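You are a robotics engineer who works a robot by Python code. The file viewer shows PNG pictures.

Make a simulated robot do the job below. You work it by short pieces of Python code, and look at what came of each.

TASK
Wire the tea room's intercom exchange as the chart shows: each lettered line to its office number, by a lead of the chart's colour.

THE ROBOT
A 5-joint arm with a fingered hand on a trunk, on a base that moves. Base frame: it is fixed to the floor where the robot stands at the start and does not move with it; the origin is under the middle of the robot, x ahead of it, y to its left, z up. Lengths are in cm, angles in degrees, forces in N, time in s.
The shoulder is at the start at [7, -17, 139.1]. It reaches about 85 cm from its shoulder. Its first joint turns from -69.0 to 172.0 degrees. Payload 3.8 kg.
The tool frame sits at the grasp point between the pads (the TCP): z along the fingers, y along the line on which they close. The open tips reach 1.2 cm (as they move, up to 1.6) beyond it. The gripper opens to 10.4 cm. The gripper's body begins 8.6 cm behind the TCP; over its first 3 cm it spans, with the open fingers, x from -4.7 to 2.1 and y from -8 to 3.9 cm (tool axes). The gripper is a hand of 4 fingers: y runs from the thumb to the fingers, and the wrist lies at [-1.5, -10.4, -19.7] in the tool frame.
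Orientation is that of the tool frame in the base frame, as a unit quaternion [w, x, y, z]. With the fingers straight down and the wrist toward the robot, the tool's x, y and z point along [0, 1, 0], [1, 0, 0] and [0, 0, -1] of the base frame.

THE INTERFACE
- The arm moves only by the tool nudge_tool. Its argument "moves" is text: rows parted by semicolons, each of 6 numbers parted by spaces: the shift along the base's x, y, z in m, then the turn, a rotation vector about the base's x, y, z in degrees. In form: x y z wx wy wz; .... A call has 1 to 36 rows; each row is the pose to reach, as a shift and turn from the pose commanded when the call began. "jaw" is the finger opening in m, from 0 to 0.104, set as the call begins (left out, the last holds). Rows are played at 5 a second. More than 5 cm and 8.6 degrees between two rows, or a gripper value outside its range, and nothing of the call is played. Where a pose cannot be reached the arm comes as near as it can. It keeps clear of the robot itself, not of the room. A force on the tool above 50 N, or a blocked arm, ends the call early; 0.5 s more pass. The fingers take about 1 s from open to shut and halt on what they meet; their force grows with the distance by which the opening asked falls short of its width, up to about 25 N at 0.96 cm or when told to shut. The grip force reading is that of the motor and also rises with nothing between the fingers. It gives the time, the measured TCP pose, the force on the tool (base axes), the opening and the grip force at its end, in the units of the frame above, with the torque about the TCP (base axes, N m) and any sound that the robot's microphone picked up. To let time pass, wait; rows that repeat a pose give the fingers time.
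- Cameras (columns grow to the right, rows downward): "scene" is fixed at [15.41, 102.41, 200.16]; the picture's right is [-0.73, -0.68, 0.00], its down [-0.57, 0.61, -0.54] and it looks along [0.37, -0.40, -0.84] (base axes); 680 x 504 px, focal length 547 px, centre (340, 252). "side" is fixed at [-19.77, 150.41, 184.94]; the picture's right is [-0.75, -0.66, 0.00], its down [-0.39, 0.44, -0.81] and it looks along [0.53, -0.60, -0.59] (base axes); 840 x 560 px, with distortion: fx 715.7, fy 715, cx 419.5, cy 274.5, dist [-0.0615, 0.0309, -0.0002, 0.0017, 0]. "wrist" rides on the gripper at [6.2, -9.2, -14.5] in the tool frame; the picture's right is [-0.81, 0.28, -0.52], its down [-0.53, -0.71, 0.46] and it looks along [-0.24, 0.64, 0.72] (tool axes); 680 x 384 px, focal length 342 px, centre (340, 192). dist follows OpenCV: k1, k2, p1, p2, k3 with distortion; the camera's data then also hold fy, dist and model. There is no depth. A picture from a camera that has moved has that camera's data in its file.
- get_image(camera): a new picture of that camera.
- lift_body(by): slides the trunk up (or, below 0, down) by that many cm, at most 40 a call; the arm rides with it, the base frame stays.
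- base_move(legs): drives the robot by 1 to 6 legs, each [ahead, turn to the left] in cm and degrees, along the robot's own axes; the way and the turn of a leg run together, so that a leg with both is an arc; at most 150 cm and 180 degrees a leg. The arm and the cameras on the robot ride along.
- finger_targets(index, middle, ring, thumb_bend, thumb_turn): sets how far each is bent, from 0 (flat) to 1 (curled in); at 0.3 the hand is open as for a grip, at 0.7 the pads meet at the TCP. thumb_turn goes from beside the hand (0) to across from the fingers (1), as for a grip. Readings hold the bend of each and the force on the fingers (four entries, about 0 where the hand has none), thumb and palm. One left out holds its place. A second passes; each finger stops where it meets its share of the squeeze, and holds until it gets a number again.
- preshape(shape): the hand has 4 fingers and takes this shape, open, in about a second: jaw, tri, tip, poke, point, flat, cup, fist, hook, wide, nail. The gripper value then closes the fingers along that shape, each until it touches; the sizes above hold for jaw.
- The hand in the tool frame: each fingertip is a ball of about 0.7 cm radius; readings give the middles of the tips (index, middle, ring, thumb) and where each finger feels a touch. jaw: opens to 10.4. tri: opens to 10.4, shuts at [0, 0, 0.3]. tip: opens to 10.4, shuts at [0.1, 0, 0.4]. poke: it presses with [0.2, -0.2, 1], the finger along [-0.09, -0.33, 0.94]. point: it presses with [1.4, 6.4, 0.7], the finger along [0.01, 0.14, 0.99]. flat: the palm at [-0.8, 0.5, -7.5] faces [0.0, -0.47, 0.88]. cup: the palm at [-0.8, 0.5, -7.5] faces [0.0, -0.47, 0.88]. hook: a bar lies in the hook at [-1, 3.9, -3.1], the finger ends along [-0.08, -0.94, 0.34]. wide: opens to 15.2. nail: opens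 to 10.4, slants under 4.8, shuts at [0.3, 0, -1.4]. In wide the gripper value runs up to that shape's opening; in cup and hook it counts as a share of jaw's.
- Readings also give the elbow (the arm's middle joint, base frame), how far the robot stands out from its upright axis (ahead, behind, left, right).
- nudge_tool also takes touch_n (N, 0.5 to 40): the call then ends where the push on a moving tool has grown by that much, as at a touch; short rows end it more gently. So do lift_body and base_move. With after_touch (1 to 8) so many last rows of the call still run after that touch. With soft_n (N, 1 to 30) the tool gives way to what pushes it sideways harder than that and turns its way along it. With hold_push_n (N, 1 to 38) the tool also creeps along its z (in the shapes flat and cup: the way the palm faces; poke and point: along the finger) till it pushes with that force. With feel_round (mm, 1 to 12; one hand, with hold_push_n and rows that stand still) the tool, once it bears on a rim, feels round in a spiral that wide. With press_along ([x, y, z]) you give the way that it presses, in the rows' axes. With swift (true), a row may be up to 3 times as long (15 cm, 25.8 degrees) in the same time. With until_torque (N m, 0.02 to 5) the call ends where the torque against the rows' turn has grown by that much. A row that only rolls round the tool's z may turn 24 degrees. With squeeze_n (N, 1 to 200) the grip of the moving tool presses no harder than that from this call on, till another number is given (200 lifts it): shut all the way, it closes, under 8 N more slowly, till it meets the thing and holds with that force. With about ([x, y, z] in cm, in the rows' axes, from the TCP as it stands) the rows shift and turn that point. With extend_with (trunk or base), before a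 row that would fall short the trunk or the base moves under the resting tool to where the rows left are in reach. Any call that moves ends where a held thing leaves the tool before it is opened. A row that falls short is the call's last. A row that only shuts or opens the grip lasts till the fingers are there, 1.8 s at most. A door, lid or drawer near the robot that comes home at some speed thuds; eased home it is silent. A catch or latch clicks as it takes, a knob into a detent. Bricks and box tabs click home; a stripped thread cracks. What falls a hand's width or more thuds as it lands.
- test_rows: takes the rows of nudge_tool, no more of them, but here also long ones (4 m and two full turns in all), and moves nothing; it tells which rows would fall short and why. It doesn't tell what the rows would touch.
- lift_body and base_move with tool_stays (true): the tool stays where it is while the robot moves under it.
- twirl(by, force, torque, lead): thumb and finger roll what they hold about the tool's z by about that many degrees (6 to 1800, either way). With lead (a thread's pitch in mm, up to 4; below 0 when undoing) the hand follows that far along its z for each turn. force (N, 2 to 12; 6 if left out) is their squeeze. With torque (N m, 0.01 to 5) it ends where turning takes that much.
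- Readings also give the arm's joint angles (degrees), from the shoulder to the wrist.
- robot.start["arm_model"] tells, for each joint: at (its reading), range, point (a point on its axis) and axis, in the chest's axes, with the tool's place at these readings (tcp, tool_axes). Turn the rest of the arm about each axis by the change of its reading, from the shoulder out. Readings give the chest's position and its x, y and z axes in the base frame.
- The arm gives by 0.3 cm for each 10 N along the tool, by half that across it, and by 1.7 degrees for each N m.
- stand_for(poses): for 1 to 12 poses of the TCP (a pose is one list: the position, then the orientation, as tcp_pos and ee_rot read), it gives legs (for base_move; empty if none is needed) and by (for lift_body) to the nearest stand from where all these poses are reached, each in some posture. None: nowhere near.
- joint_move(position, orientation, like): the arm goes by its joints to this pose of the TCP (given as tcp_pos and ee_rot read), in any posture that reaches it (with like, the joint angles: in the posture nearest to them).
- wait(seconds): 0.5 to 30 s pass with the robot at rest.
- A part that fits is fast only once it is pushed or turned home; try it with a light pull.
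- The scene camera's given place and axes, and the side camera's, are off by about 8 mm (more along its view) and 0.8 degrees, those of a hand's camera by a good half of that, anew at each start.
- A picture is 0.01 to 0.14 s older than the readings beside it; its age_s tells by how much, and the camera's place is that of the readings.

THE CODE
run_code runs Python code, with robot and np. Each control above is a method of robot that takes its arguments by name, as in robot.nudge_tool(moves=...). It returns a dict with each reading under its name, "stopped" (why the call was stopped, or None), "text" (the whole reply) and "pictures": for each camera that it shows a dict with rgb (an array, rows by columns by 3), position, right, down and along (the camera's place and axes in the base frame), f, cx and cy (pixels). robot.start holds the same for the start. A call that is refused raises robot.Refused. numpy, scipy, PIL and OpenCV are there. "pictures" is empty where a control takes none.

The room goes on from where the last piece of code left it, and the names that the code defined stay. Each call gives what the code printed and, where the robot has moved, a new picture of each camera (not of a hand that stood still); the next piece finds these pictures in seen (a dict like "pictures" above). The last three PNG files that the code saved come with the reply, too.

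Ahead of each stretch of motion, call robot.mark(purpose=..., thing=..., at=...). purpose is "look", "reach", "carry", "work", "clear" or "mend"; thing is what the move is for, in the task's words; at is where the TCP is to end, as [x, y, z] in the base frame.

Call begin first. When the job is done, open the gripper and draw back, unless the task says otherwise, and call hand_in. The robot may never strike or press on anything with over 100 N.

Request:
begin()

```text
The code runs in /workdir/runs/start0.
time: 0.0
tcp_pos: [46.56, -39.67, 102.84]
ee_rot: [0.0, 0.707, 0.708, 0.0]
contact_force: [-0.6, -0.1, -0.6]
moment: [0.0, 0.01, 0.0]
gripper_width: 10.36
grip_force: 0.1
shape: jaw
bend: [0.3, 0.3, 0.3, 0.3, 0.97]
finger forces: [0.0, 0.0, 0.1, 0.0, 0.0, 0.0]
fingertips: [[0.66, 5.81, 0.3], [-1.18, 5.89, 0.44], [-2.78, 5.89, 0.03], [-0.06, -5.87, 0.19]]
joint angles: [-53.0, 118.9, 0.0, 108.8, 0.0, -18.8, 118.9]
elbow: [22.06, -46.4, 146.59]
trunk travel left (down, up): [-84.3, 9.7]
robot x, y, heading: [0.12, -0.08, -0.2]
stands out: [54.2, 27.2, 30.9, 54.1]
chest position: [0.03, -0.09, 138.93]
chest axes: [[1.0, 0.0, 0.0], [0.0, 1.0, 0.0003], [0.0, -0.0003, 1.0]]
at 0 s; pictures: scene, wrist, side
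```

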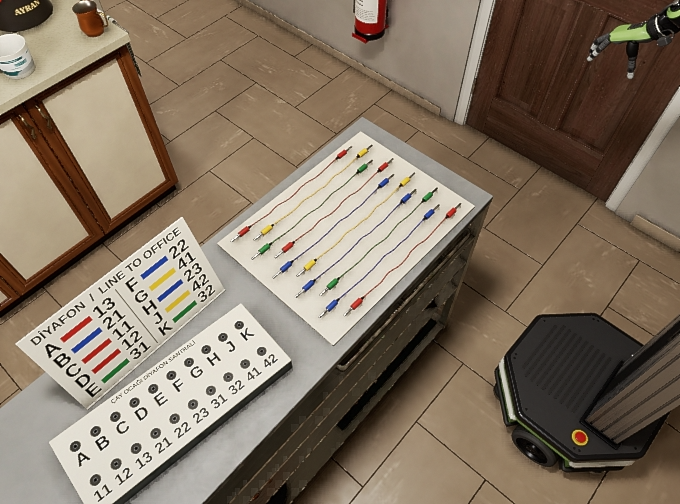

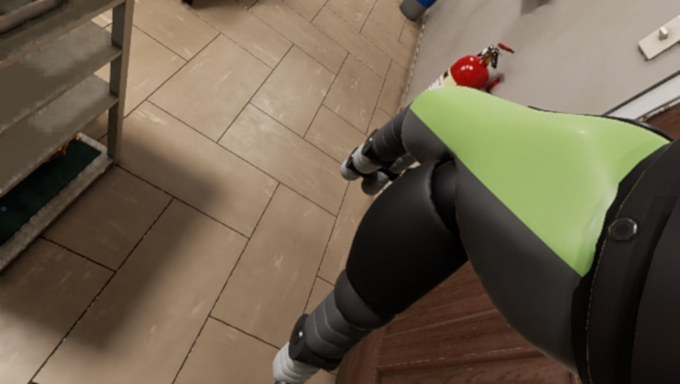

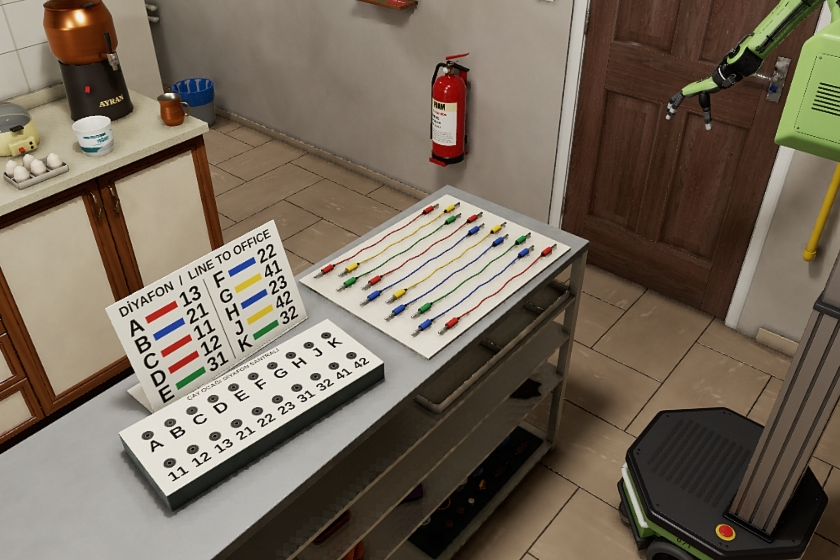

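```python
import cv2, json
from PIL import Image
print(robot.start.keys())
print(robot.start['arm_model'])
for k,v in robot.start['pictures'].items():
    print(k,{a:b for a,b in v.items() if a!='rgb'})
def crop(img,x0,y0,x1,y1,s,name):
    im=cv2.resize(img[y0:y1,x0:x1],None,fx=s,fy=s,interpolation=cv2.INTER_CUBIC)
    Image.fromarray(im).save(name)
P=robot.start['pictures']
crop(P['side']['rgb'],90,200,400,520,4,'a.png')
crop(P['scene']['rgb'],200,110,500,360,4,'b.png')
crop(P['side']['rgb'],290,170,600,370,4,'c.png')
```

```text
dict_keys(['stopped', 'text', 'time', 'tcp_pos', 'ee_rot', 'contact_force', 'moment', 'gripper_width', 'grip_force', 'shape', 'bend', 'finger forces', 'fingertips', 'joint angles', 'elbow', 'trunk travel left (down, up)', 'robot x, y, heading', 'stands out', 'chest position', 'chest axes', 'pictures', 'arm_model'])
{'at': [-53.0, 118.93, 0.0, 108.76, 0.0, -18.76, 118.93], 'range': [[-66.0, 170.0], [-23.0, 147.0], [0.0, 0.0], [2.0, 144.0], [0.0, 0.0], [-115.0, 115.0], [-172.0, 172.0]], 'point': [[6.99, -10.01, 0.01], [6.99, -16.92, 0.01], [10.93, -25.84, 2.98], [21.89, -46.64, 7.54], [27.59, -46.54, -0.12], [36.19, -41.12, -16.5], [39.5, -41.12, -20.89]], 'axis': [[0.0, -1.0, 0.0003], [-0.6019, 0.0002, 0.7986], [0.0, 0.0, 0.0], [0.6989, 0.4839, 0.5266], [0.0, 0.0, 0.0], [0.6989, 0.4839, 0.5266], [0.6019, -0.0002, -0.7986]], 'slides': [False, False, False, False, False, False, False], 'tcp': [46.63, -39.62, -36.22], 'tool_axes': [[0.0, 1.0, -0.0002], [1.0, 0.0, 0.0001], [0.0001, -0.0002, -1.0]]}
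scene {'position': array([ 15.41, 102.41, 200.16]), 'right': array([-0.7308, -0.6826,  0.    ]), 'down': array([-0.5731,  0.6135, -0.5433]), 'along': array([ 0.3708, -0.397 , -0.8395]), 'f': 547.0, 'cx': 340.0, 'cy': 252.0, 'age_s': 0.062}
wrist {'position': array([ 37.66, -33.48, 117.24]), 'right': array([ 0.2757, -0.8095,  0.5183]), 'down': array([-0.7132, -0.5338, -0.4544]), 'along': array([ 0.6445, -0.2443, -0.7245]), 'f': 341.5, 'cx': 340.0, 'cy': 192.0, 'age_s': 0.034}
side {'position': array([-19.77, 150.41, 184.94]), 'right': array([-0.7481, -0.6636,  0.    ]), 'down': array([-0.3933,  0.4434, -0.8054]), 'along': array([ 0.5345, -0.6025, -0.5927]), 'f': 715.7, 'cx': 419.5, 'cy': 274.5, 'fy': 715.0, 'dist': array([-0.0615,  0.0309, -0.0002,  0.0017,  0.    ]), 'model': 'radial', 'age_s': 0.097}
at 0 s; pictures: a.png, b.png, c.png
```

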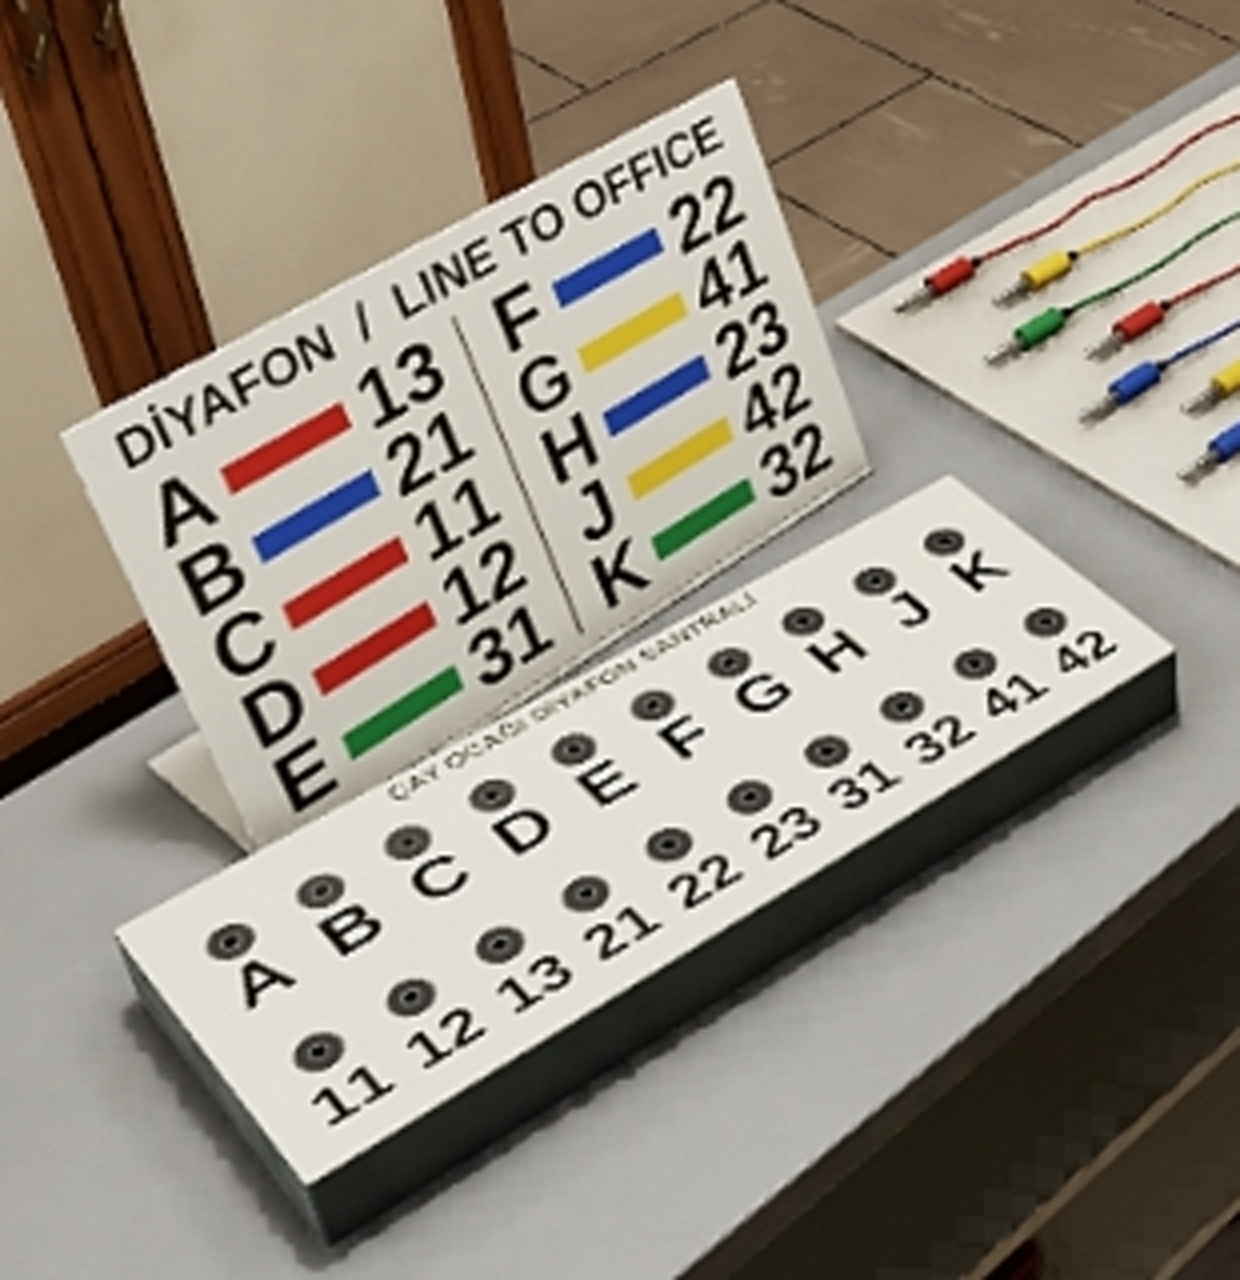

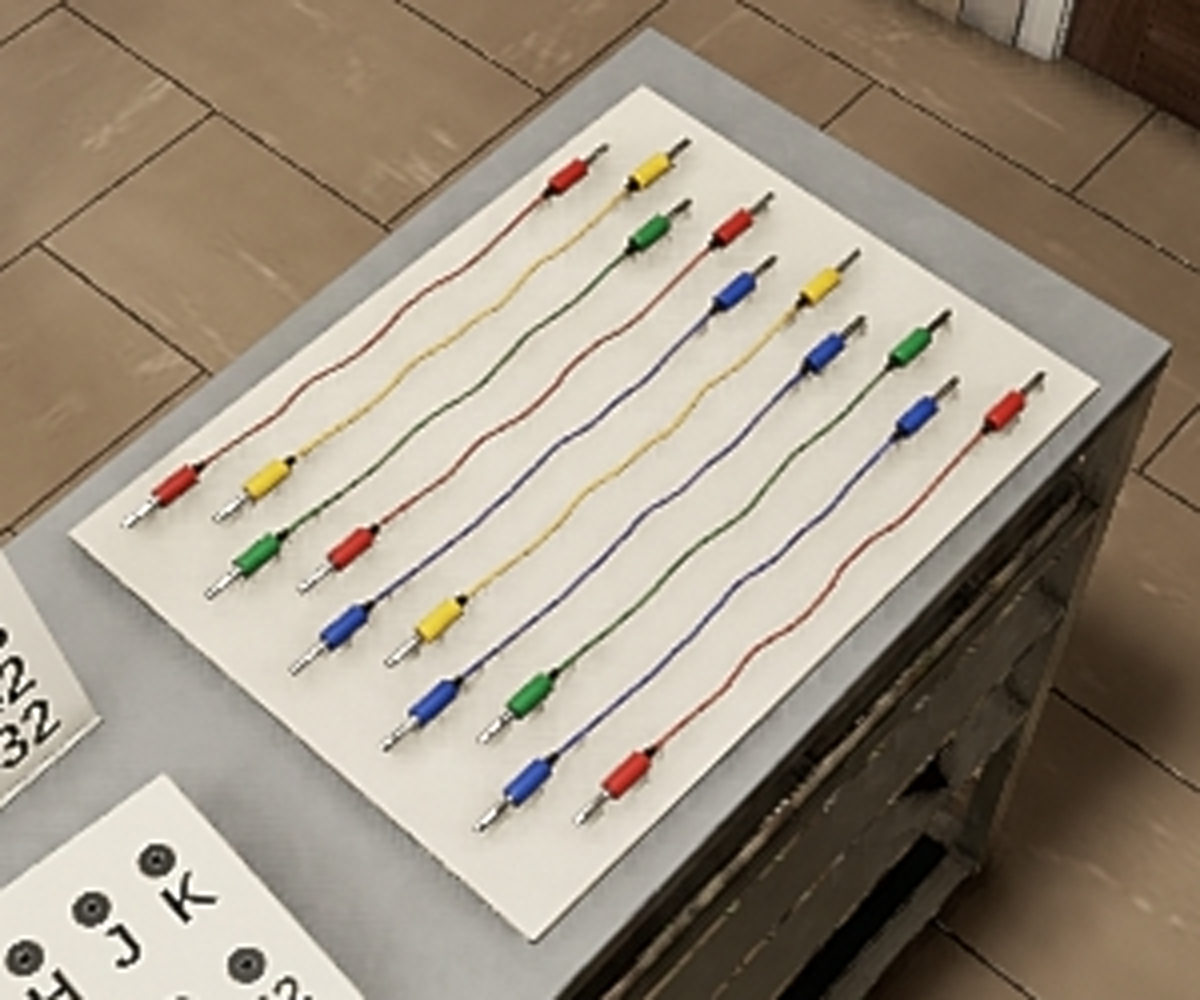

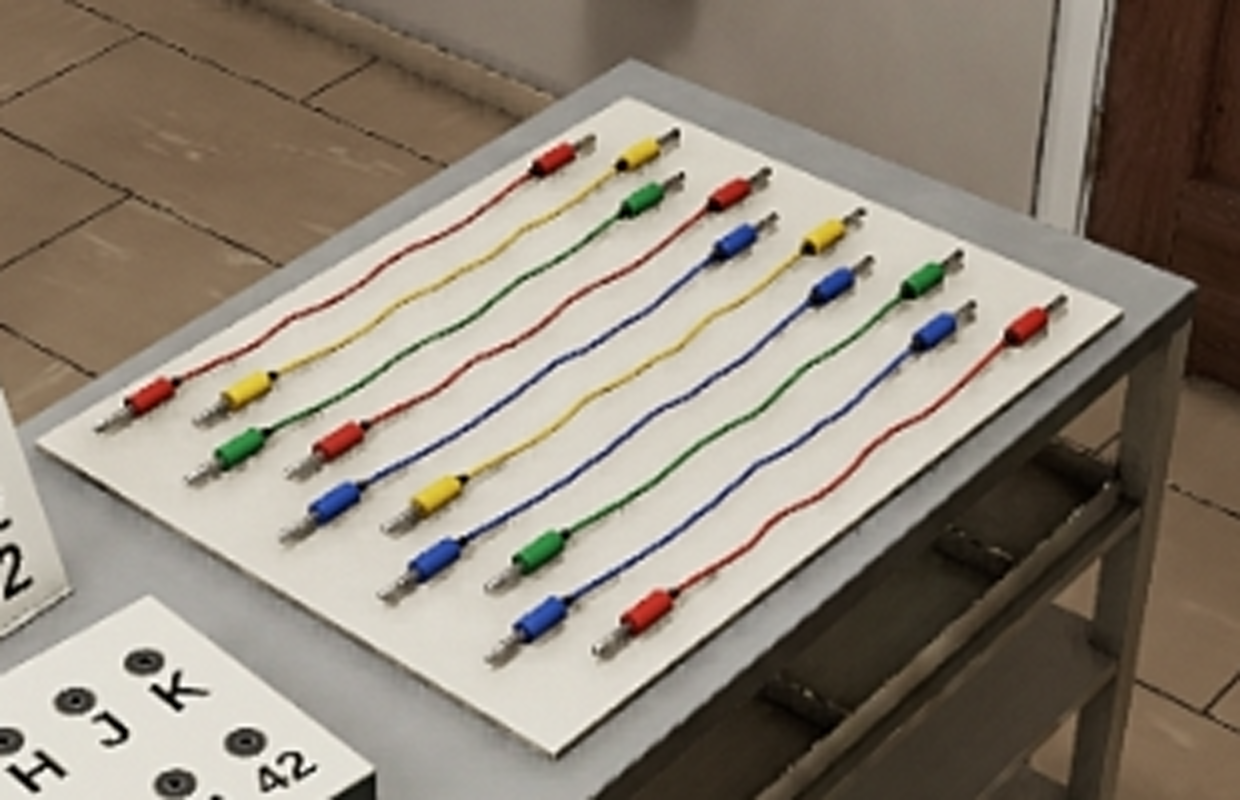

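```python
import time
def multi(cam,n=8):
    ims=[]
    for i in range(n):
        r=robot.get_image(camera=cam)
        ims.append(r['pictures'][cam]['rgb'].astype(np.float32))
    p=dict(r['pictures'][cam]); p['rgb']=np.clip(np.mean(ims,0),0,255).astype(np.uint8)
    return p, np.std(ims,0).mean()
S0,s=multi('scene',4); print(s)
D0,s=multi('side',4); print(s)
crop(S0['rgb'],0,200,310,504,4,'a.png')
print(robot.get_image(camera='scene')['text'])
```

```text
0.6011262
0.6010748
taken
at 0 s; pictures: a.png
```

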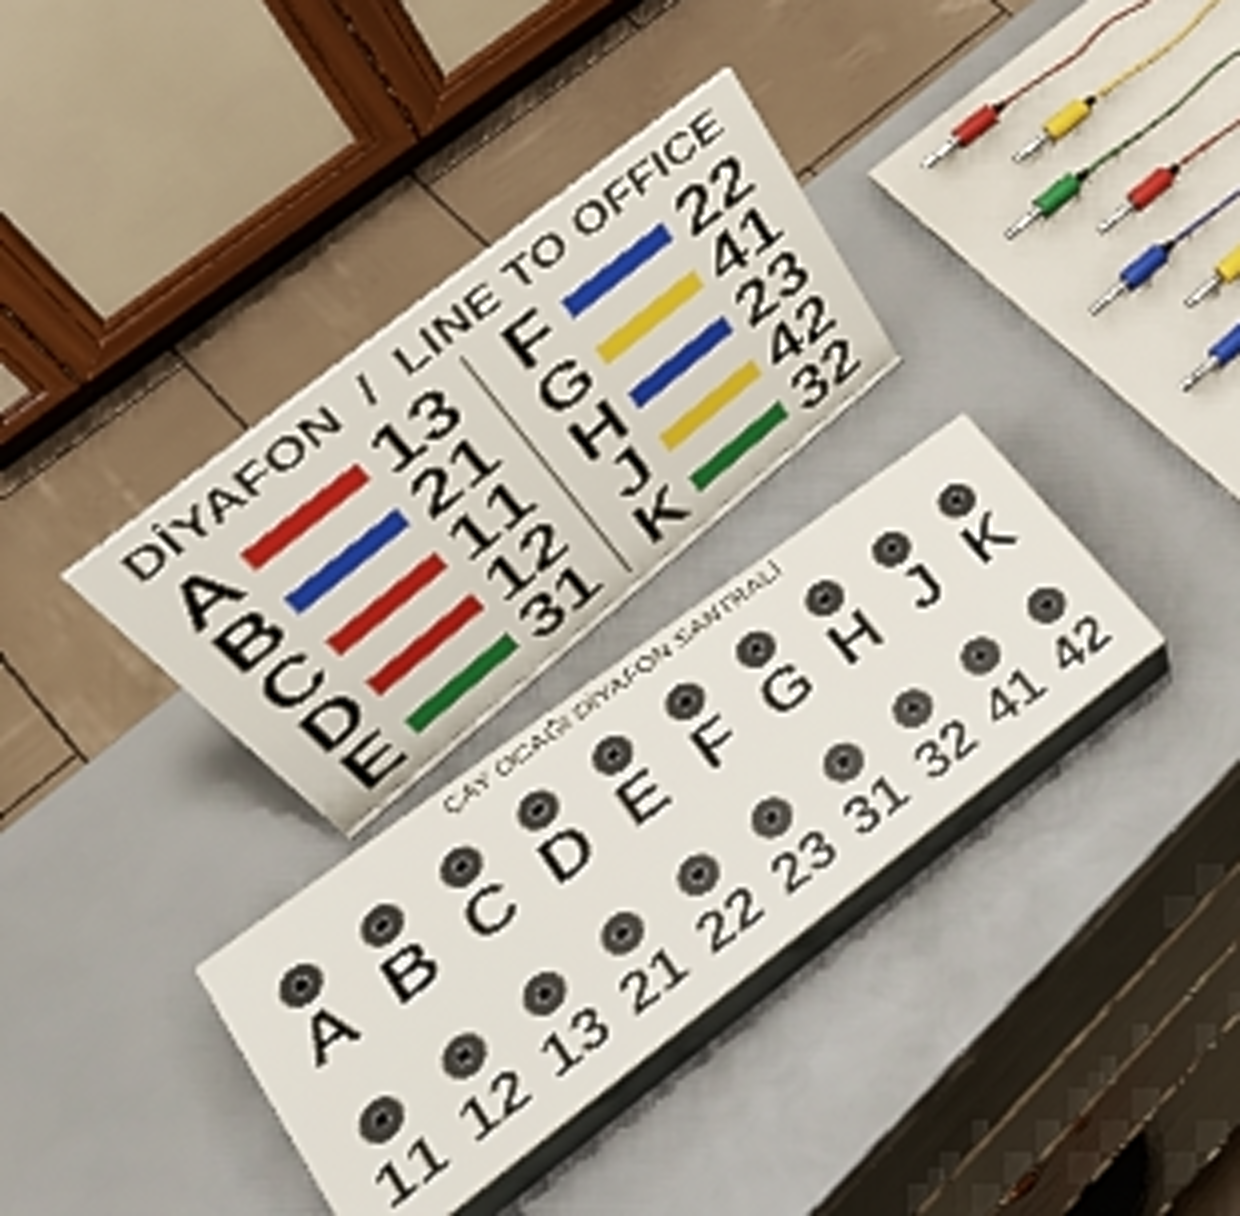

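```python
from scipy.spatial.transform import Rotation as Rot
from scipy.optimize import least_squares
np.set_printoptions(precision=2,suppress=True,linewidth=150)
def camR(p): return np.array([p['right'],p['down'],p['along']],float)
def camK(p): return np.array([[p['f'],0,p['cx']],[0,p.get('fy',p['f']),p['cy']],[0,0,1.]])
def proj(p,X):
    X=np.atleast_2d(np.array(X,float)); c=(X-p['position'])@camR(p).T
    x=c[:,0]/c[:,2]; y=c[:,1]/c[:,2]
    if 'dist' in p and p['dist'] is not None:
        k1,k2,p1,p2,k3=p['dist']; r2=x*x+y*y; k=1+k1*r2+k2*r2*r2+k3*r2**3
        x,y=x*k+2*p1*x*y+p2*(r2+2*x*x), y*k+p1*(r2+2*y*y)+2*p2*x*y
    return np.stack([p['f']*x+p['cx'],p.get('fy',p['f'])*y+p['cy']],1)
def ray(p,uv):
    uv=np.atleast_2d(np.array(uv,float))
    d=p['dist'] if 'dist' in p else np.zeros(5)
    n=cv2.undistortPoints(uv.reshape(-1,1,2),camK(p),np.array(d,float)).reshape(-1,2)
    v=np.c_[n,np.ones(len(n))]@camR(p)
    return v/np.linalg.norm(v,axis=1,keepdims=True)
def onz(p,uv,z):
    v=ray(p,uv); t=(z-p['position'][2])/v[:,2]
    return p['position']+v*t[:,None]
def tri(obs):
    A=np.zeros((3,3));b=np.zeros(3)
    for p,uv in obs:
        v=ray(p,uv)[0]; M=np.eye(3)-np.outer(v,v); A+=M; b+=M@p['position']
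    X=np.linalg.solve(A,b)
    return X,[np.linalg.norm(proj(p,X)[0]-uv) for p,uv in obs]
def unc(pts,x0,y0,s): return (np.array(pts,float)+0.5)/s-0.5+[x0,y0]
names='A B C D E F G H J K 11 12 13 21 22 23 31 32 41 42'.split()
js=unc([(301,985),(381,925),(461,866),(538,809),(612,755),(685,701),(755,649),(824,598),(891,549),(956,500),(380,1118),(463,1055),(544,993),(622,933),(698,874),(771,817),(843,761),(912,708),(980,655),(1046,604)],0,200,4)
jd=unc([(230,941),(320,890),(407,841),(492,795),(573,749),(652,705),(729,662),(802,620),(874,580),(943,541),(318,1051),(410,997),(499,944),(586,893),(669,844),(749,796),(827,750),(902,705),(975,663),(1045,621)],90,200,4)
def refine_dark(img,uv,r):
    g=img.astype(float).mean(2); uv=np.array(uv,float)
    for it in range(4):
        x0,y0=int(round(uv[0])),int(round(uv[1])); R=int(r[0]+2)
        yy,xx=np.mgrid[y0-R:y0+R+1,x0-R:x0+R+1]
        m=((xx-uv[0])/r[0])**2+((yy-uv[1])/r[1])**2<1
        G=g[yy,xx]; w=np.clip((200-G)/80,0,1)*m
        uv=np.array([(w*xx).sum(),(w*yy).sum()])/w.sum()
    return uv
js=np.array([refine_dark(S0['rgb'],u,(7,7)) for u in js]); jd=np.array([refine_dark(D0['rgb'],u,(7.5,6)) for u in jd])
for n,a,b in zip(names,js,jd):
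    X,e=tri([(S0,a),(D0,b)]); print(n,a,b,X,np.round(e,2))
ps=unc([(176,485),(266,479),(256,553),(350,547),(344,626),(440,620),(434,702),(529,695),(527,781),(627,774),(568,175),(651,170),(650,231),(733,226),(736,290),(821,285),(825,352),(911,346),(918,415),(1006,410)],200,110,4)
pd=unc([(150,395),(246,389),(240,446),(338,440),(335,501),(436,495),(435,558),(538,551),(540,618),(646,610),(554,158),(640,153),(643,198),(730,193),(735,240),(824,235),(832,284),(923,279),(934,330),(1026,325)],290,170,4)
for a,b in zip(ps,pd):
    X,e=tri([(S0,a),(D0,b)]); print(a,b,X,np.round(e,2))
print('corners')
cs=unc([(69,535),(644,85),(1100,384),(533,940),(652,28),(1171,345),(163,773)],200,110,4); cd=unc([(35,441),(629,96),(1123,314),(556,754),(630,58),(1196,286),(149,596)],290,170,4)
for a,b in zip(cs,cd):
    X,e=tri([(S0,a),(D0,b)]); print(a,b,X,np.round(e,2))
cs2=unc([(62,575),(728,67),(901,358),(350,838),(195,970),(964,413),(1166,642),(1171,678)],0,200,4); cd2=unc([(61,434),(734,78),(874,470),(255,850),(115,935),(948,475),(1175,649),(1177,718)],90,200,4)
for a,b in zip(cs2,cd2):
    X,e=tri([(S0,a),(D0,b)]); print(a,b,X,np.round(e,2))
```

```text
A [ 74.8  445.93] [147.2  434.99] [ 72.96 119.19  86.67] [1.   1.01]
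B [ 95.09 430.88] [169.66 422.39] [ 72.58 114.74  86.61] [1.06 1.08]
C [114.84 416.32] [191.5 410.2] [ 72.16 110.28  86.58] [1.08 1.11]
D [134.04 402.11] [212.61 398.47] [ 71.78 105.81  86.51] [1.11 1.15]
E [152.67 388.37] [232.98 386.91] [ 71.35 101.36  86.53] [1.18 1.23]
F [170.82 374.94] [252.8  375.96] [70.96 96.88 86.46] [1.18 1.24]
G [188.51 361.92] [271.97 365.38] [70.57 92.41 86.37] [1.21 1.27]
H [205.7  349.11] [290.34 354.96] [70.21 87.92 86.31] [1.32 1.39]
J [222.47 336.95] [308.59 345.14] [69.74 83.46 86.26] [1.24 1.3 ]
K [238.76 324.71] [325.57 335.13] [69.4  78.98 86.26] [1.47 1.56]
11 [ 94.93 479.56] [169.25 462.54] [ 64.49 120.    86.82] [1.13 1.17]
12 [115.63 463.59] [192.35 448.95] [ 64.08 115.55  86.78] [1.17 1.23]
13 [135.67 447.99] [214.56 435.81] [ 63.7  111.1   86.71] [1.22 1.28]
21 [155.17 432.9 ] [236.03 423.08] [ 63.3  106.64  86.67] [1.29 1.36]
22 [174.14 418.27] [256.82 410.77] [ 62.89 102.18  86.64] [1.35 1.44]
23 [192.5  403.97] [276.95 398.91] [62.5  97.71 86.58] [1.36 1.45]
31 [210.42 390.18] [296.35 387.45] [62.09 93.25 86.55] [1.43 1.53]
32 [227.71 376.65] [315.09 376.36] [61.72 88.78 86.48] [1.44 1.54]
41 [244.68 363.5 ] [333.32 365.64] [61.32 84.29 86.41] [1.47 1.58]
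42 [261.15 350.83] [350.9  355.17] [60.89 79.84 86.43] [1.53 1.64]
[243.62 230.88] [327.12 268.38] [90.5  59.53 82.83] [1.35 1.4 ]
[266.12 229.38] [351.12 266.88] [86.55 55.2  82.84] [1.41 1.47]
[263.62 247.88] [349.62 281.12] [82.63 59.58 82.91] [1.14 1.19]
[287.12 246.38] [374.12 279.62] [78.66 55.18 82.85] [1.51 1.59]
[285.62 266.12] [373.38 294.88] [74.59 59.59 82.93] [1.47 1.56]
[309.62 264.62] [398.62 293.38] [70.58 55.19 82.89] [1.79 1.91]
[308.12 285.12] [398.38 309.12] [66.55 59.69 83.09] [1.61 1.72]
[331.88 283.38] [424.12 307.38] [62.63 55.36 83.1 ] [1.61 1.73]
[331.38 304.88] [424.62 324.12] [58.59 59.79 83.23] [1.66 1.8 ]
[356.38 303.12] [451.12 322.12] [54.55 55.44 83.33] [1.99 2.16]
[341.62 153.38] [428.12 209.12] [90.55 21.86 82.63] [1.4  1.45]
[362.38 152.12] [449.62 207.88] [86.46 17.48 82.7 ] [1.51 1.57]
[362.12 167.38] [450.38 219.12] [82.59 21.88 82.7 ] [1.45 1.51]
[382.88 166.12] [472.12 217.88] [78.54 17.55 82.77] [1.46 1.52]
[383.62 182.12] [473.38 229.62] [74.56 21.99 82.84] [1.73 1.81]
[404.88 180.88] [495.62 228.38] [70.49 17.66 82.9 ] [1.77 1.85]
[405.88 197.62] [497.62 240.62] [66.46 22.21 83.06] [1.88 1.98]
[427.38 196.12] [520.38 239.38] [62.51 17.74 82.99] [1.81 1.9 ]
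[429.12 213.38] [523.12 252.12] [58.51 22.18 83.12] [2.01 2.13]
[451.12 212.12] [546.12 250.88] [54.46 17.89 83.16] [2.09 2.2 ]
corners
[216.88 243.38] [298.38 279.88] [93.14 66.6  81.96] [1.31 1.35]
[360.62 130.88] [446.88 193.62] [93.15 10.66 81.74] [1.32 1.36]
[474.62 205.62] [570.38 248.12] [51.63 10.62 81.6 ] [2.13 2.24]
[332.88 344.62] [428.62 358.12] [51.55 66.63 82.23] [1.47 1.62]
[362.62 116.62] [447.12 184.12] [97.4   5.19 80.99] [1.78 1.83]
[492.38 195.88] [588.62 241.12] [50.1   4.14 81.23] [1.92 2.01]
[240.38 302.88] [326.88 318.62] [73.5  74.91 85.94] [1.33 1.39]
[ 15.12 343.38] [104.88 308.12] [ 88.54 113.89 104.35] [0.6  0.52]
[181.62 216.38] [273.12 219.12] [ 89.72  73.9  104.  ] [1.01 0.95]
[224.88 289.12] [308.12 317.12] [81.55 73.83 81.23] [1.09 1.14]
[ 87.12 409.12] [153.38 412.12] [ 79.84 113.97  83.29] [3.27 3.44]
[ 48.38 442.12] [118.38 433.38] [ 77.67 122.44  86.25] [0.61 0.58]
[240.62 302.88] [326.62 318.38] [73.46 74.93 86.02] [1.59 1.67]
[291.12 360.12] [383.38 361.88] [54.51 76.89 86.51] [1.95 2.12]
[292.38 369.12] [383.88 379.12] [54.26 77.2  82.1 ] [1.89 2.09]
at 0 s; pictures: none, as the robot has not moved
```

```python
AM=robot.start['arm_model']
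JI=[0,1,3,5,6]
Q0=np.array(AM['at'])[JI]; QR=np.array(AM['range'])[JI]; JP=np.array(AM['point'])[JI]; JA=np.array(AM['axis'])[JI]
JA=JA/np.linalg.norm(JA,axis=1,keepdims=True)
TCP0=np.array(AM['tcp']); TR0=Rot.from_matrix(np.array(AM['tool_axes']).T).as_matrix()
def rod(a,t):
    K=np.array([[0,-a[2],a[1]],[a[2],0,-a[0]],[-a[1],a[0],0]])
    return np.eye(3)+np.sin(t)*K+(1-np.cos(t))*K@K
def fkc(q,full=False):
    R=np.eye(3);t=np.zeros(3);pts=[]
    for i in range(5):
        pts.append(R@JP[i]+t)
        Ri=rod(JA[i],np.radians(q[i]-Q0[i])); ti=JP[i]-Ri@JP[i]
        t=R@ti+t; R=R@Ri
    if full: return R@TCP0+t,R@TR0,np.array(pts)
    return R@TCP0+t,R@TR0
print(fkc(Q0,True))
print(fkc([0,0,0,0,0],True))
print(fkc([0,90,0,0,0],True))
print(fkc([0,90,90,0,0],True))
for m in ['0 0 -0.03 0 0 0','0 0 -0.08 0 0 0','0 0 -0.2 0 0 0','0.05 0 0 0 0 0','0 0.05 0 0 0 0','0 0.2 0 0 0 0','0 0 0 0 0 20','0 0 0 10 0 0']:
    r=robot.test_rows(moves=m); print(m,'->',r['text'])
print(r.keys())
```

```text
(array([ 46.63, -39.62, -36.22]), array([[ 0.,  1.,  0.],
       [ 1.,  0., -0.],
       [-0.,  0., -1.]]), array([[  6.99, -10.01,   0.01],
       [  6.99, -16.92,   0.01],
       [ 21.89, -46.64,   7.54],
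       [ 36.19, -41.12, -16.5 ],
       [ 39.5 , -41.12, -20.89]]))
(array([  3.46, -15.45, -84.34]), array([[ 0. ,  0.8, -0.6],
       [ 1. , -0. , -0. ],
       [-0. , -0.6, -0.8]]), array([[  6.99, -10.01,   0.01],
       [  6.99, -16.92,   0.01],
       [  9.96, -16.93, -33.95],
       [  6.99, -16.94, -62.3 ],
       [  6.99, -16.95, -67.8 ]]))
(array([   3.46, -101.27,   -1.46]), array([[ 0. ,  0.8, -0.6],
       [-0. , -0.6, -0.8],
       [-1. ,  0. ,  0. ]]), array([[  6.99, -10.01,   0.01],
       [  6.99, -16.92,   0.01],
       [  9.95, -50.88,   0.02],
       [  6.99, -79.24,   0.03],
       [  6.99, -84.73,   0.04]]))
(array([ 60.34, -57.38,  -1.47]), array([[ 0. ,  0.6,  0.8],
       [-0. ,  0.8, -0.6],
       [-1. , -0. ,  0. ]]), array([[  6.99, -10.01,   0.01],
       [  6.99, -16.92,   0.01],
       [  9.95, -50.88,   0.02],
       [ 38.31, -53.84,   0.03],
       [ 43.81, -53.84,   0.03]]))
0 0 -0.03 0 0 0 -> would fall short: row 1 (row 1: the arm can't take that pose from this posture; short by 2.9 cm and 0.0 degrees; no clear posture reaches the last pose from here; it does with the tool turned by [-15.0, 0.0, 0.0] degrees about the base axes; with extend_with the robot looks for a place from which the rows are in reach)
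fingertips at the last pose, as now bent (base frame): [[52.4, -39.1, 99.5], [52.5, -40.8, 99.4], [52.5, -42.5, 99.8], [40.7, -39.7, 99.6]]
0 0 -0.08 0 0 0 -> would fall short: row 1 (row 1: the arm can't take that pose from this posture; short by 7.9 cm and 0.0 degrees; no clear posture reaches the last pose from here; it does with the base -10.0 cm ahead and 0.0 to the left and the trunk moved by -15.0; it does with the tool turned by [0.0, -30.0, 0.0] degrees about the base axes; with extend_with the robot looks for a place from which the rows are in reach)
fingertips at the last pose, as now bent (base frame): [[52.4, -39.1, 94.5], [52.5, -40.8, 94.4], [52.5, -42.5, 94.8], [40.7, -39.7, 94.6]]
0 0 -0.2 0 0 0 -> would fall short: row 1 (row 1: the arm can't take that pose from this posture; short by 19.9 cm and 0.0 degrees; the last pose is in reach with the trunk moved by -20.0 cm; with extend_with the robot looks for a place from which the rows are in reach)
fingertips at the last pose, as now bent (base frame): [[52.4, -39.1, 82.5], [52.5, -40.8, 82.4], [52.5, -42.5, 82.8], [40.7, -39.7, 82.6]]
0.05 0 0 0 0 0 -> would fall short: row 1 (row 1: the arm can't take that pose from this posture; short by 4.7 cm and 0.0 degrees; no clear posture reaches the last pose from here; with extend_with the robot looks for a place from which the rows are in reach)
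fingertips at the last pose, as now bent (base frame): [[57.4, -39.1, 102.5], [57.5, -40.8, 102.4], [57.5, -42.5, 102.8], [45.7, -39.7, 102.6]]
0 0.05 0 0 0 0 -> would fall short: row 1 (row 1: the arm can't take that pose from this posture; short by 3.8 cm and 0.0 degrees; no clear posture reaches the last pose from here; with extend_with the robot looks for a place from which the rows are in reach)
fingertips at the last pose, as now bent (base frame): [[52.4, -34.1, 102.5], [52.5, -35.8, 102.4], [52.5, -37.5, 102.8], [40.7, -34.7, 102.6]]
0 0.2 0 0 0 0 -> would fall short: row 1 (row 1: the arm can't take that pose from this posture; short by 18.8 cm and 0.0 degrees; no clear posture reaches the last pose from here; with extend_with the robot looks for a place from which the rows are in reach)
fingertips at the last pose, as now bent (base frame): [[52.4, -19.1, 102.5], [52.5, -20.8, 102.4], [52.5, -22.5, 102.8], [40.7, -19.7, 102.6]]
0 0 0 0 0 20 -> would fall short: row 1 (row 1: the arm can't take that pose from this posture; short by 0.2 cm and 16.0 degrees; no clear posture reaches the last pose from here; with extend_with the robot looks for a place from which the rows are in reach)
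fingertips at the last pose, as now bent (base frame): [[51.9, -37.1, 102.5], [52.6, -38.7, 102.4], [53.1, -40.3, 102.8], [41.1, -41.7, 102.6]]
0 0 0 10 0 0 -> would fall short: row 1 (row 1: the arm can't take that pose from this posture; short by 0.2 cm and 6.0 degrees; no clear posture reaches the last pose from here; with extend_with the robot looks for a place from which the rows are in reach)
fingertips at the last pose, as now bent (base frame): [[52.4, -39.0, 102.6], [52.5, -40.7, 102.3], [52.5, -42.4, 102.4], [40.7, -39.6, 102.6]]
dict_keys(['stopped', 'text', 'would fall short', 'fingertips at the last pose, as now bent (base frame)', 'pictures'])
at 0 s; pictures: scene, wrist, side
```

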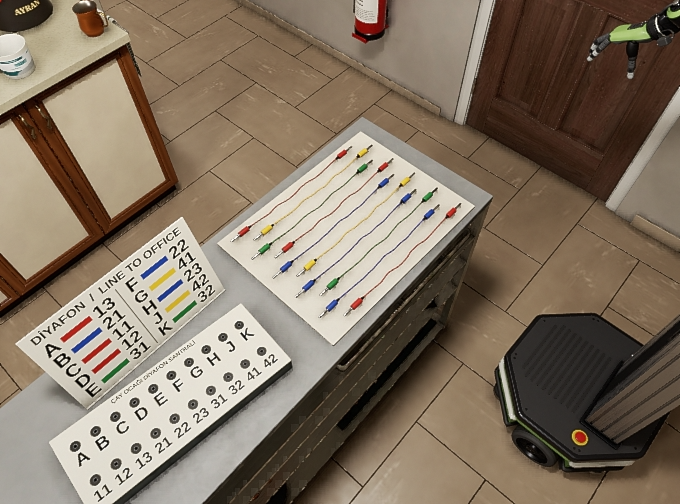

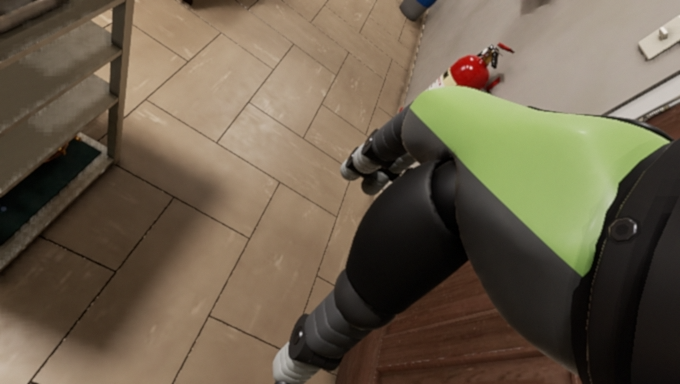

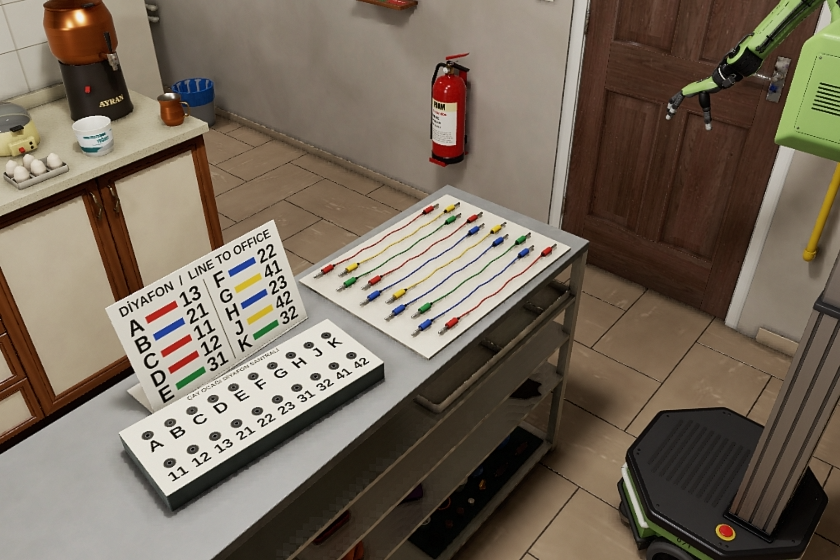

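```python
def q2R(q): return Rot.from_quat([q[1],q[2],q[3],q[0]]).as_matrix()
def R2q(R):
    q=Rot.from_matrix(R).as_quat(); return [q[3],q[0],q[1],q[2]]
def rowstr(p0,R0,poses):
    out=[]
    for p,R in poses:
        d=(np.array(p)-p0)/100; w=Rot.from_matrix(R@R0.T).as_rotvec(degrees=True)
        out.append('%.5f %.5f %.5f %.3f %.3f %.3f'%(*d,*w))
    return '; '.join(out)
for m in ['0 0 -0.001 0 0 0','0 0 -0.003 0 0 0','0 0 -0.006 0 0 0','0 0 -0.01 0 0 0','0 0 -0.02 0 0 0','0 0 0.01 0 0 0','0 0 0.03 0 0 0','; '.join('0 0 %.4f 0 0 0'%(-0.003*i) for i in range(1,11)),'0.003 0 0 0 0 0','0.01 0 0 0 0 0','0 0.01 0 0 0 0','0 0 0 0 0 2','0 0 0 0 0 4']:
    r=robot.test_rows(moves=m); print(m[:40],'->',r['text'].split('\n')[0][:200])
p0,R0=fkc(Q0)
qs=[Q0+(np.array([10,40,70,20,20])-Q0)*t for t in np.linspace(0,1,21)[1:]]
r=robot.test_rows(moves=rowstr(p0,R0,[fkc(q) for q in qs])); print(r['text'])
print(robot.stand_for(poses=[[60,60,90,0,0.707,0.707,0]])['text'])
```

```text
0 0 -0.001 0 0 0 -> every row is in reach
0 0 -0.003 0 0 0 -> every row is in reach
0 0 -0.006 0 0 0 -> would fall short: row 1 (row 1: the arm can't take that pose from this posture; short by 0.5 cm and 0.0 degrees; no clear posture reaches the last pose from here; it does with the tool turned by [11.0
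0 0 -0.01 0 0 0 -> would fall short: row 1 (row 1: the arm can't take that pose from this posture; short by 0.9 cm and 0.0 degrees; no clear posture reaches the last pose from here; with extend_with the robot looks for 
0 0 -0.02 0 0 0 -> would fall short: row 1 (row 1: the arm can't take that pose from this posture; short by 1.9 cm and 0.0 degrees; no clear posture reaches the last pose from here; it does with the tool turned by [-15.
0 0 0.01 0 0 0 -> would fall short: row 1 (row 1: the arm can't take that pose from this posture; short by 1.0 cm and 0.0 degrees; no clear posture reaches the last pose from here; it does with the tool turned by [21.0
0 0 0.03 0 0 0 -> would fall short: row 1 (row 1: the arm can't take that pose from this posture; short by 3.0 cm and 0.0 degrees; no clear posture reaches the last pose from here; it does with the tool turned by [0.0,
0 0 -0.0030 0 0 0; 0 0 -0.0060 0 0 0; 0  -> would fall short: row 2, 3, 4, 5, 6, 7, 8, 9, 10 (row 2: the arm can't take that pose from this posture; short by 0.5 cm and 0.0 degrees; no clear posture reaches the last pose from here; it does with
0.003 0 0 0 0 0 -> every row is in reach
0.01 0 0 0 0 0 -> would fall short: row 1 (row 1: the arm can't take that pose from this posture; short by 0.7 cm and 0.0 degrees; no clear posture reaches the last pose from here; it does with the tool turned by [11.0
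0 0.01 0 0 0 0 -> every row is in reach
0 0 0 0 0 2 -> every row is in reach
0 0 0 0 0 4 -> every row is in reach
every row is in reach
fingertips at the last pose, as now bent (base frame): [[66.7, -44.5, 113.6], [66.7, -46.1, 114.2], [66.3, -47.6, 115.0], [61.1, -48.3, 104.0]]
legs: [[0.0, 84.3], [75.37, 0.0], [0.0, -84.3]]
by: 0.0
at 0 s; pictures: scene, wrist, side
```

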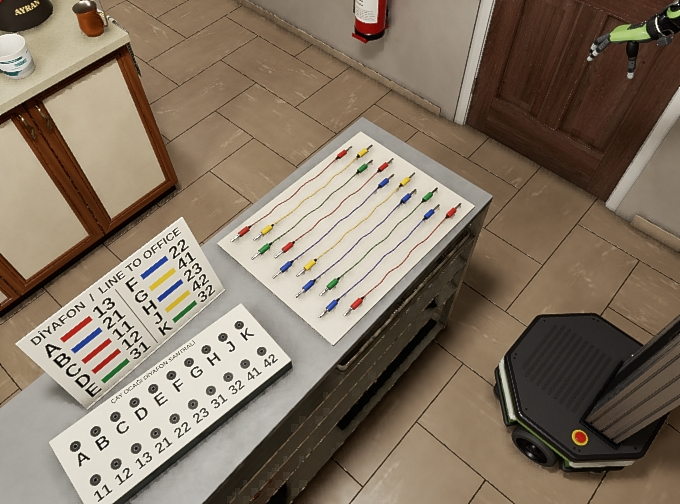

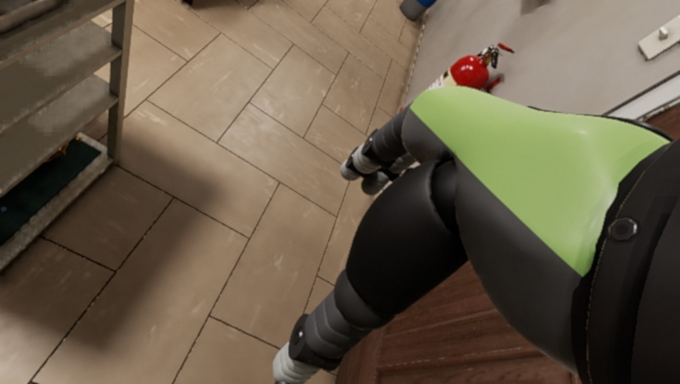

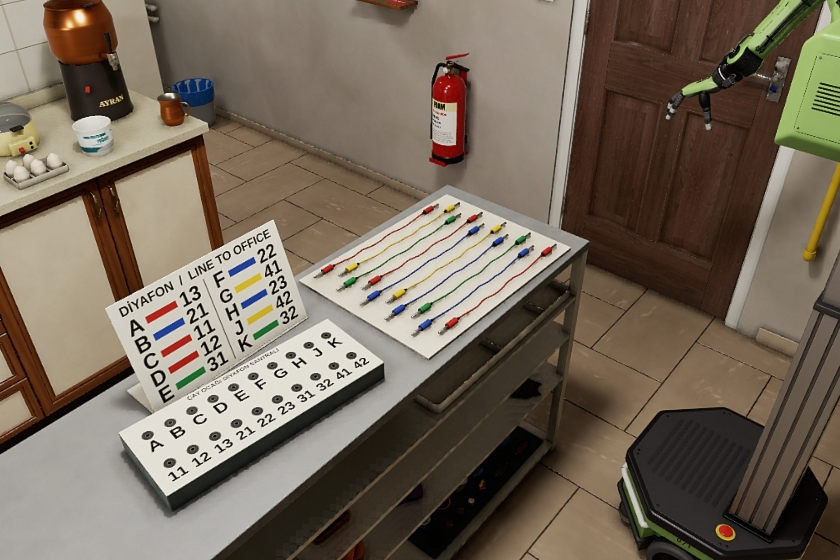

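```python
crop(S0['rgb'],320,170,680,504,3,'a.png')
crop(D0['rgb'],400,220,840,560,3,'b.png')
crop(D0['rgb'],640,0,840,280,4,'c.png')
```

```text
at 0 s; pictures: a.png, b.png, c.png
```

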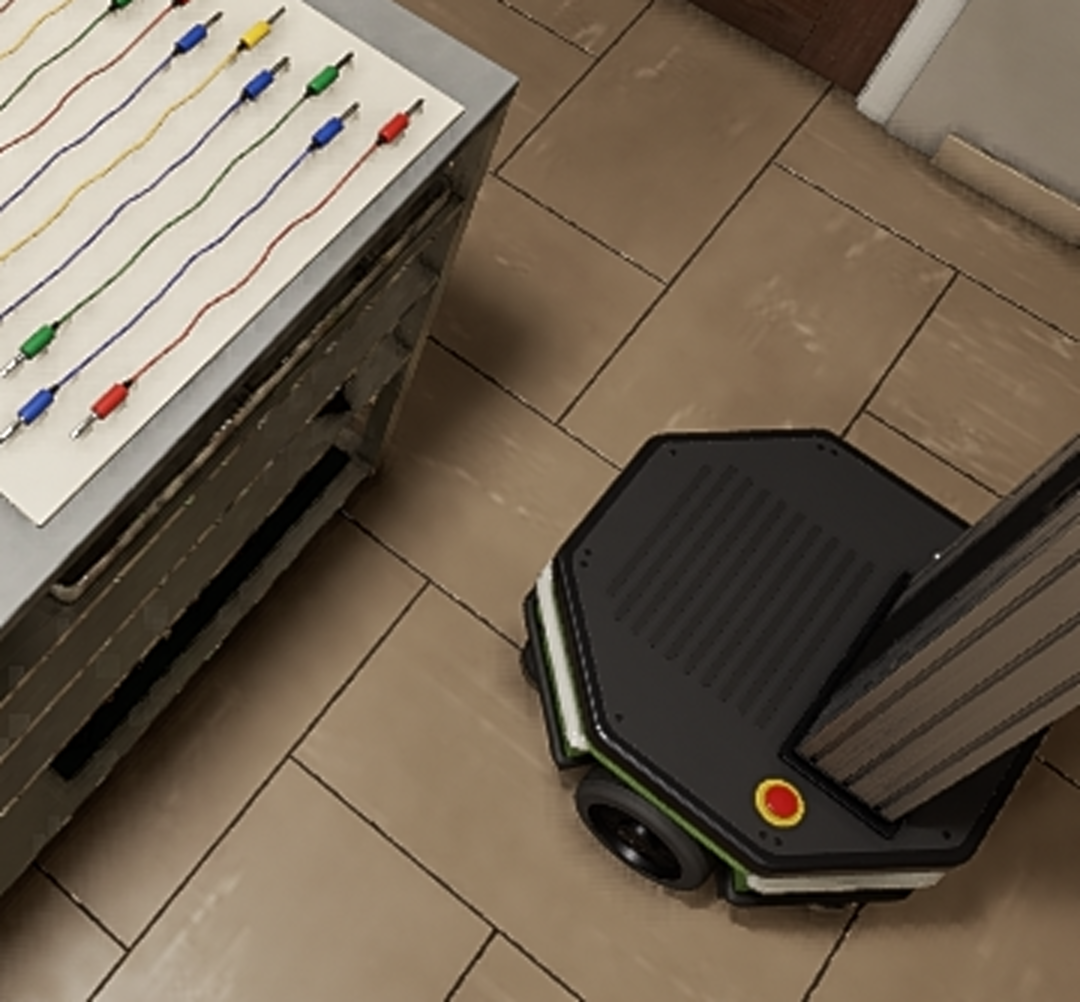

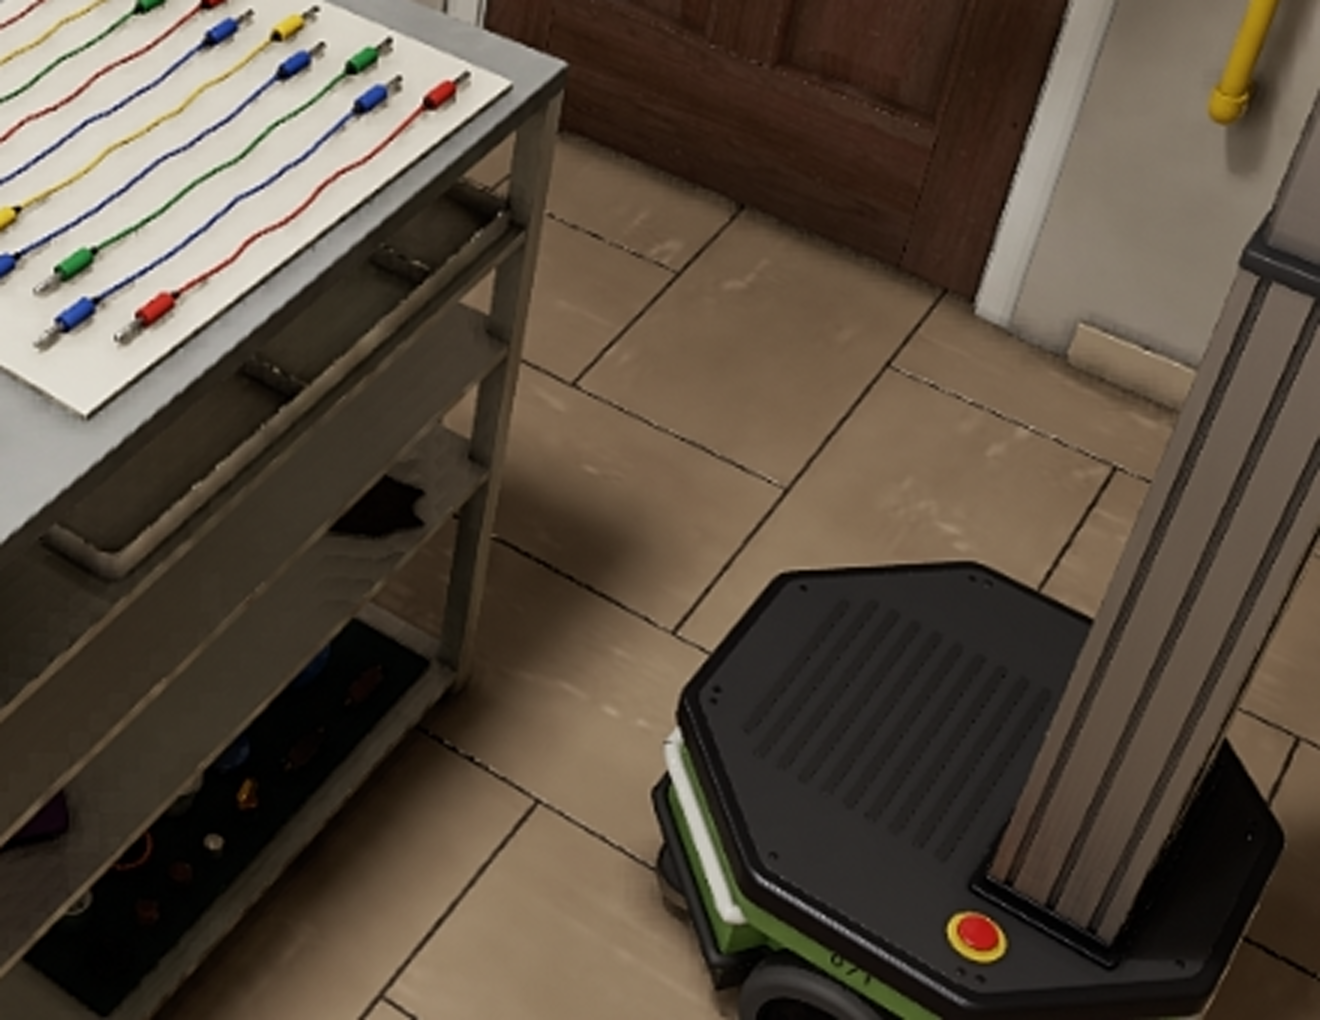

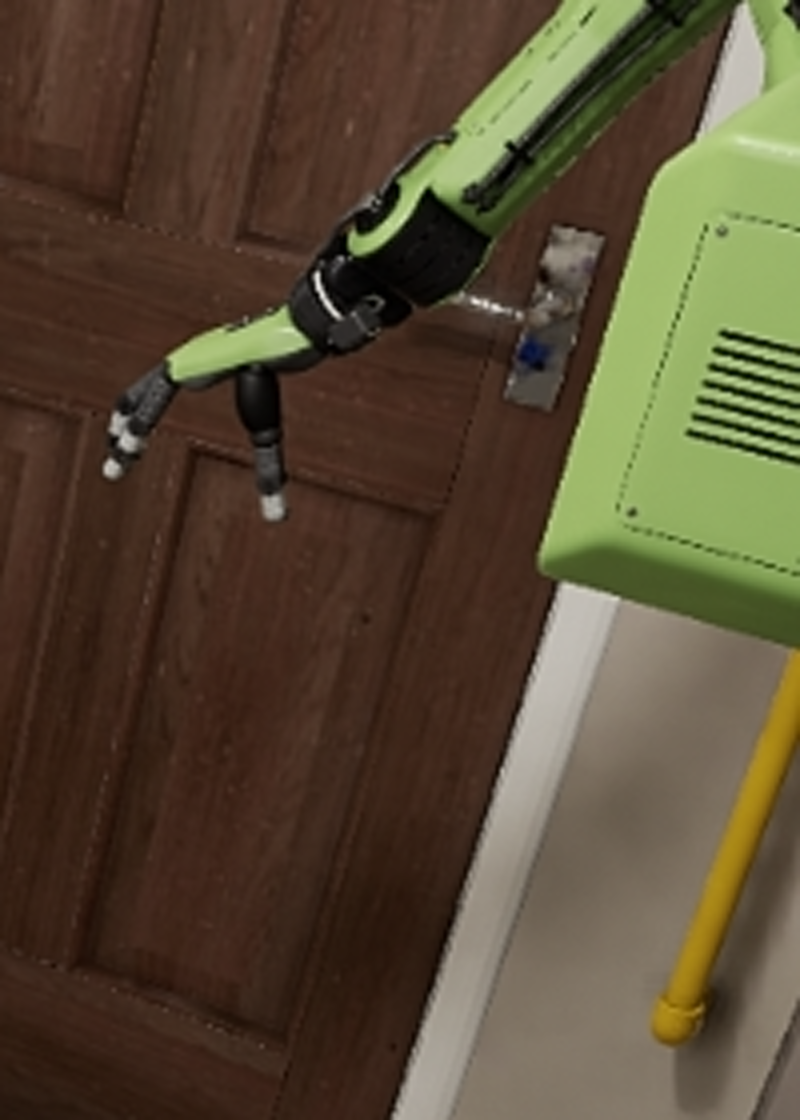

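```python
a=unc([(652,436),(830,430),(556,555),(590,745),(755,868),(968,858),(780,802),(66,597),(458,180),(372,472)],320,170,3)
b=unc([(778,573),(975,562),(682,695),(745,895),(965,1010),(1215,1000),(977,935),(115,570),(505,212),(460,692)],400,220,3)
for u,v in zip(a,b):
    X,e=tri([(S0,u),(D0,v)]); print(X,np.round(e,1))
# hand tips at start
tips=np.array(robot.start['fingertips']); Rt=q2R(robot.start['ee_rot']); tw=np.array(robot.start['tcp_pos'])+tips@Rt.T
print(tw, proj(S0,tw), proj(D0,tw))
for u in unc([(545,570),(660,160)],640,0,4):
    v=ray(D0,u)[0]
    for y in (10,15,20):
        t=(y-D0['position'][1])/v[1]; print(D0['position']+t*v)
crop(S0['rgb'],570,0,680,100,8,'a.png')
```

```text
[23.88 -7.72 25.91] [1.6 1.9]
[  9.22 -22.27  26.19] [2.6 3. ]
[23.73 12.2  25.42] [1.4 1.7]
[ 9.05 27.09 23.79] [1.7 2.1]
[-10.18  26.99  25.88] [1.1 1.4]
[-25.89  10.25  23.54] [2.  2.4]
[-8.33 20.08 26.88] [2.1 2.5]
[50.14 65.   66.31] [1.1 1.2]
[52.14  6.18 65.14] [3.7 4. ]
[49.48  5.61 -0.46] [1.  1.3]
[[ 52.37 -39.   102.54]
 [ 52.45 -40.84 102.4 ]
 [ 52.45 -42.44 102.81]
 [ 40.69 -39.74 102.65]] [[590.51  54.17]
 [593.35  51.36]
 [596.77  47.44]
 [630.99  71.53]] [[672.24 112.71]
 [674.72 111.15]
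 [677.46 108.14]
 [712.81 123.25]]
[ 12.03  10.   124.17]
[ 10.9   15.   126.33]
[  9.77  20.   128.49]
[ 12.57  10.   144.19]
[ 11.42  15.   145.64]
[ 10.27  20.   147.09]
at 0 s; pictures: a.png
```

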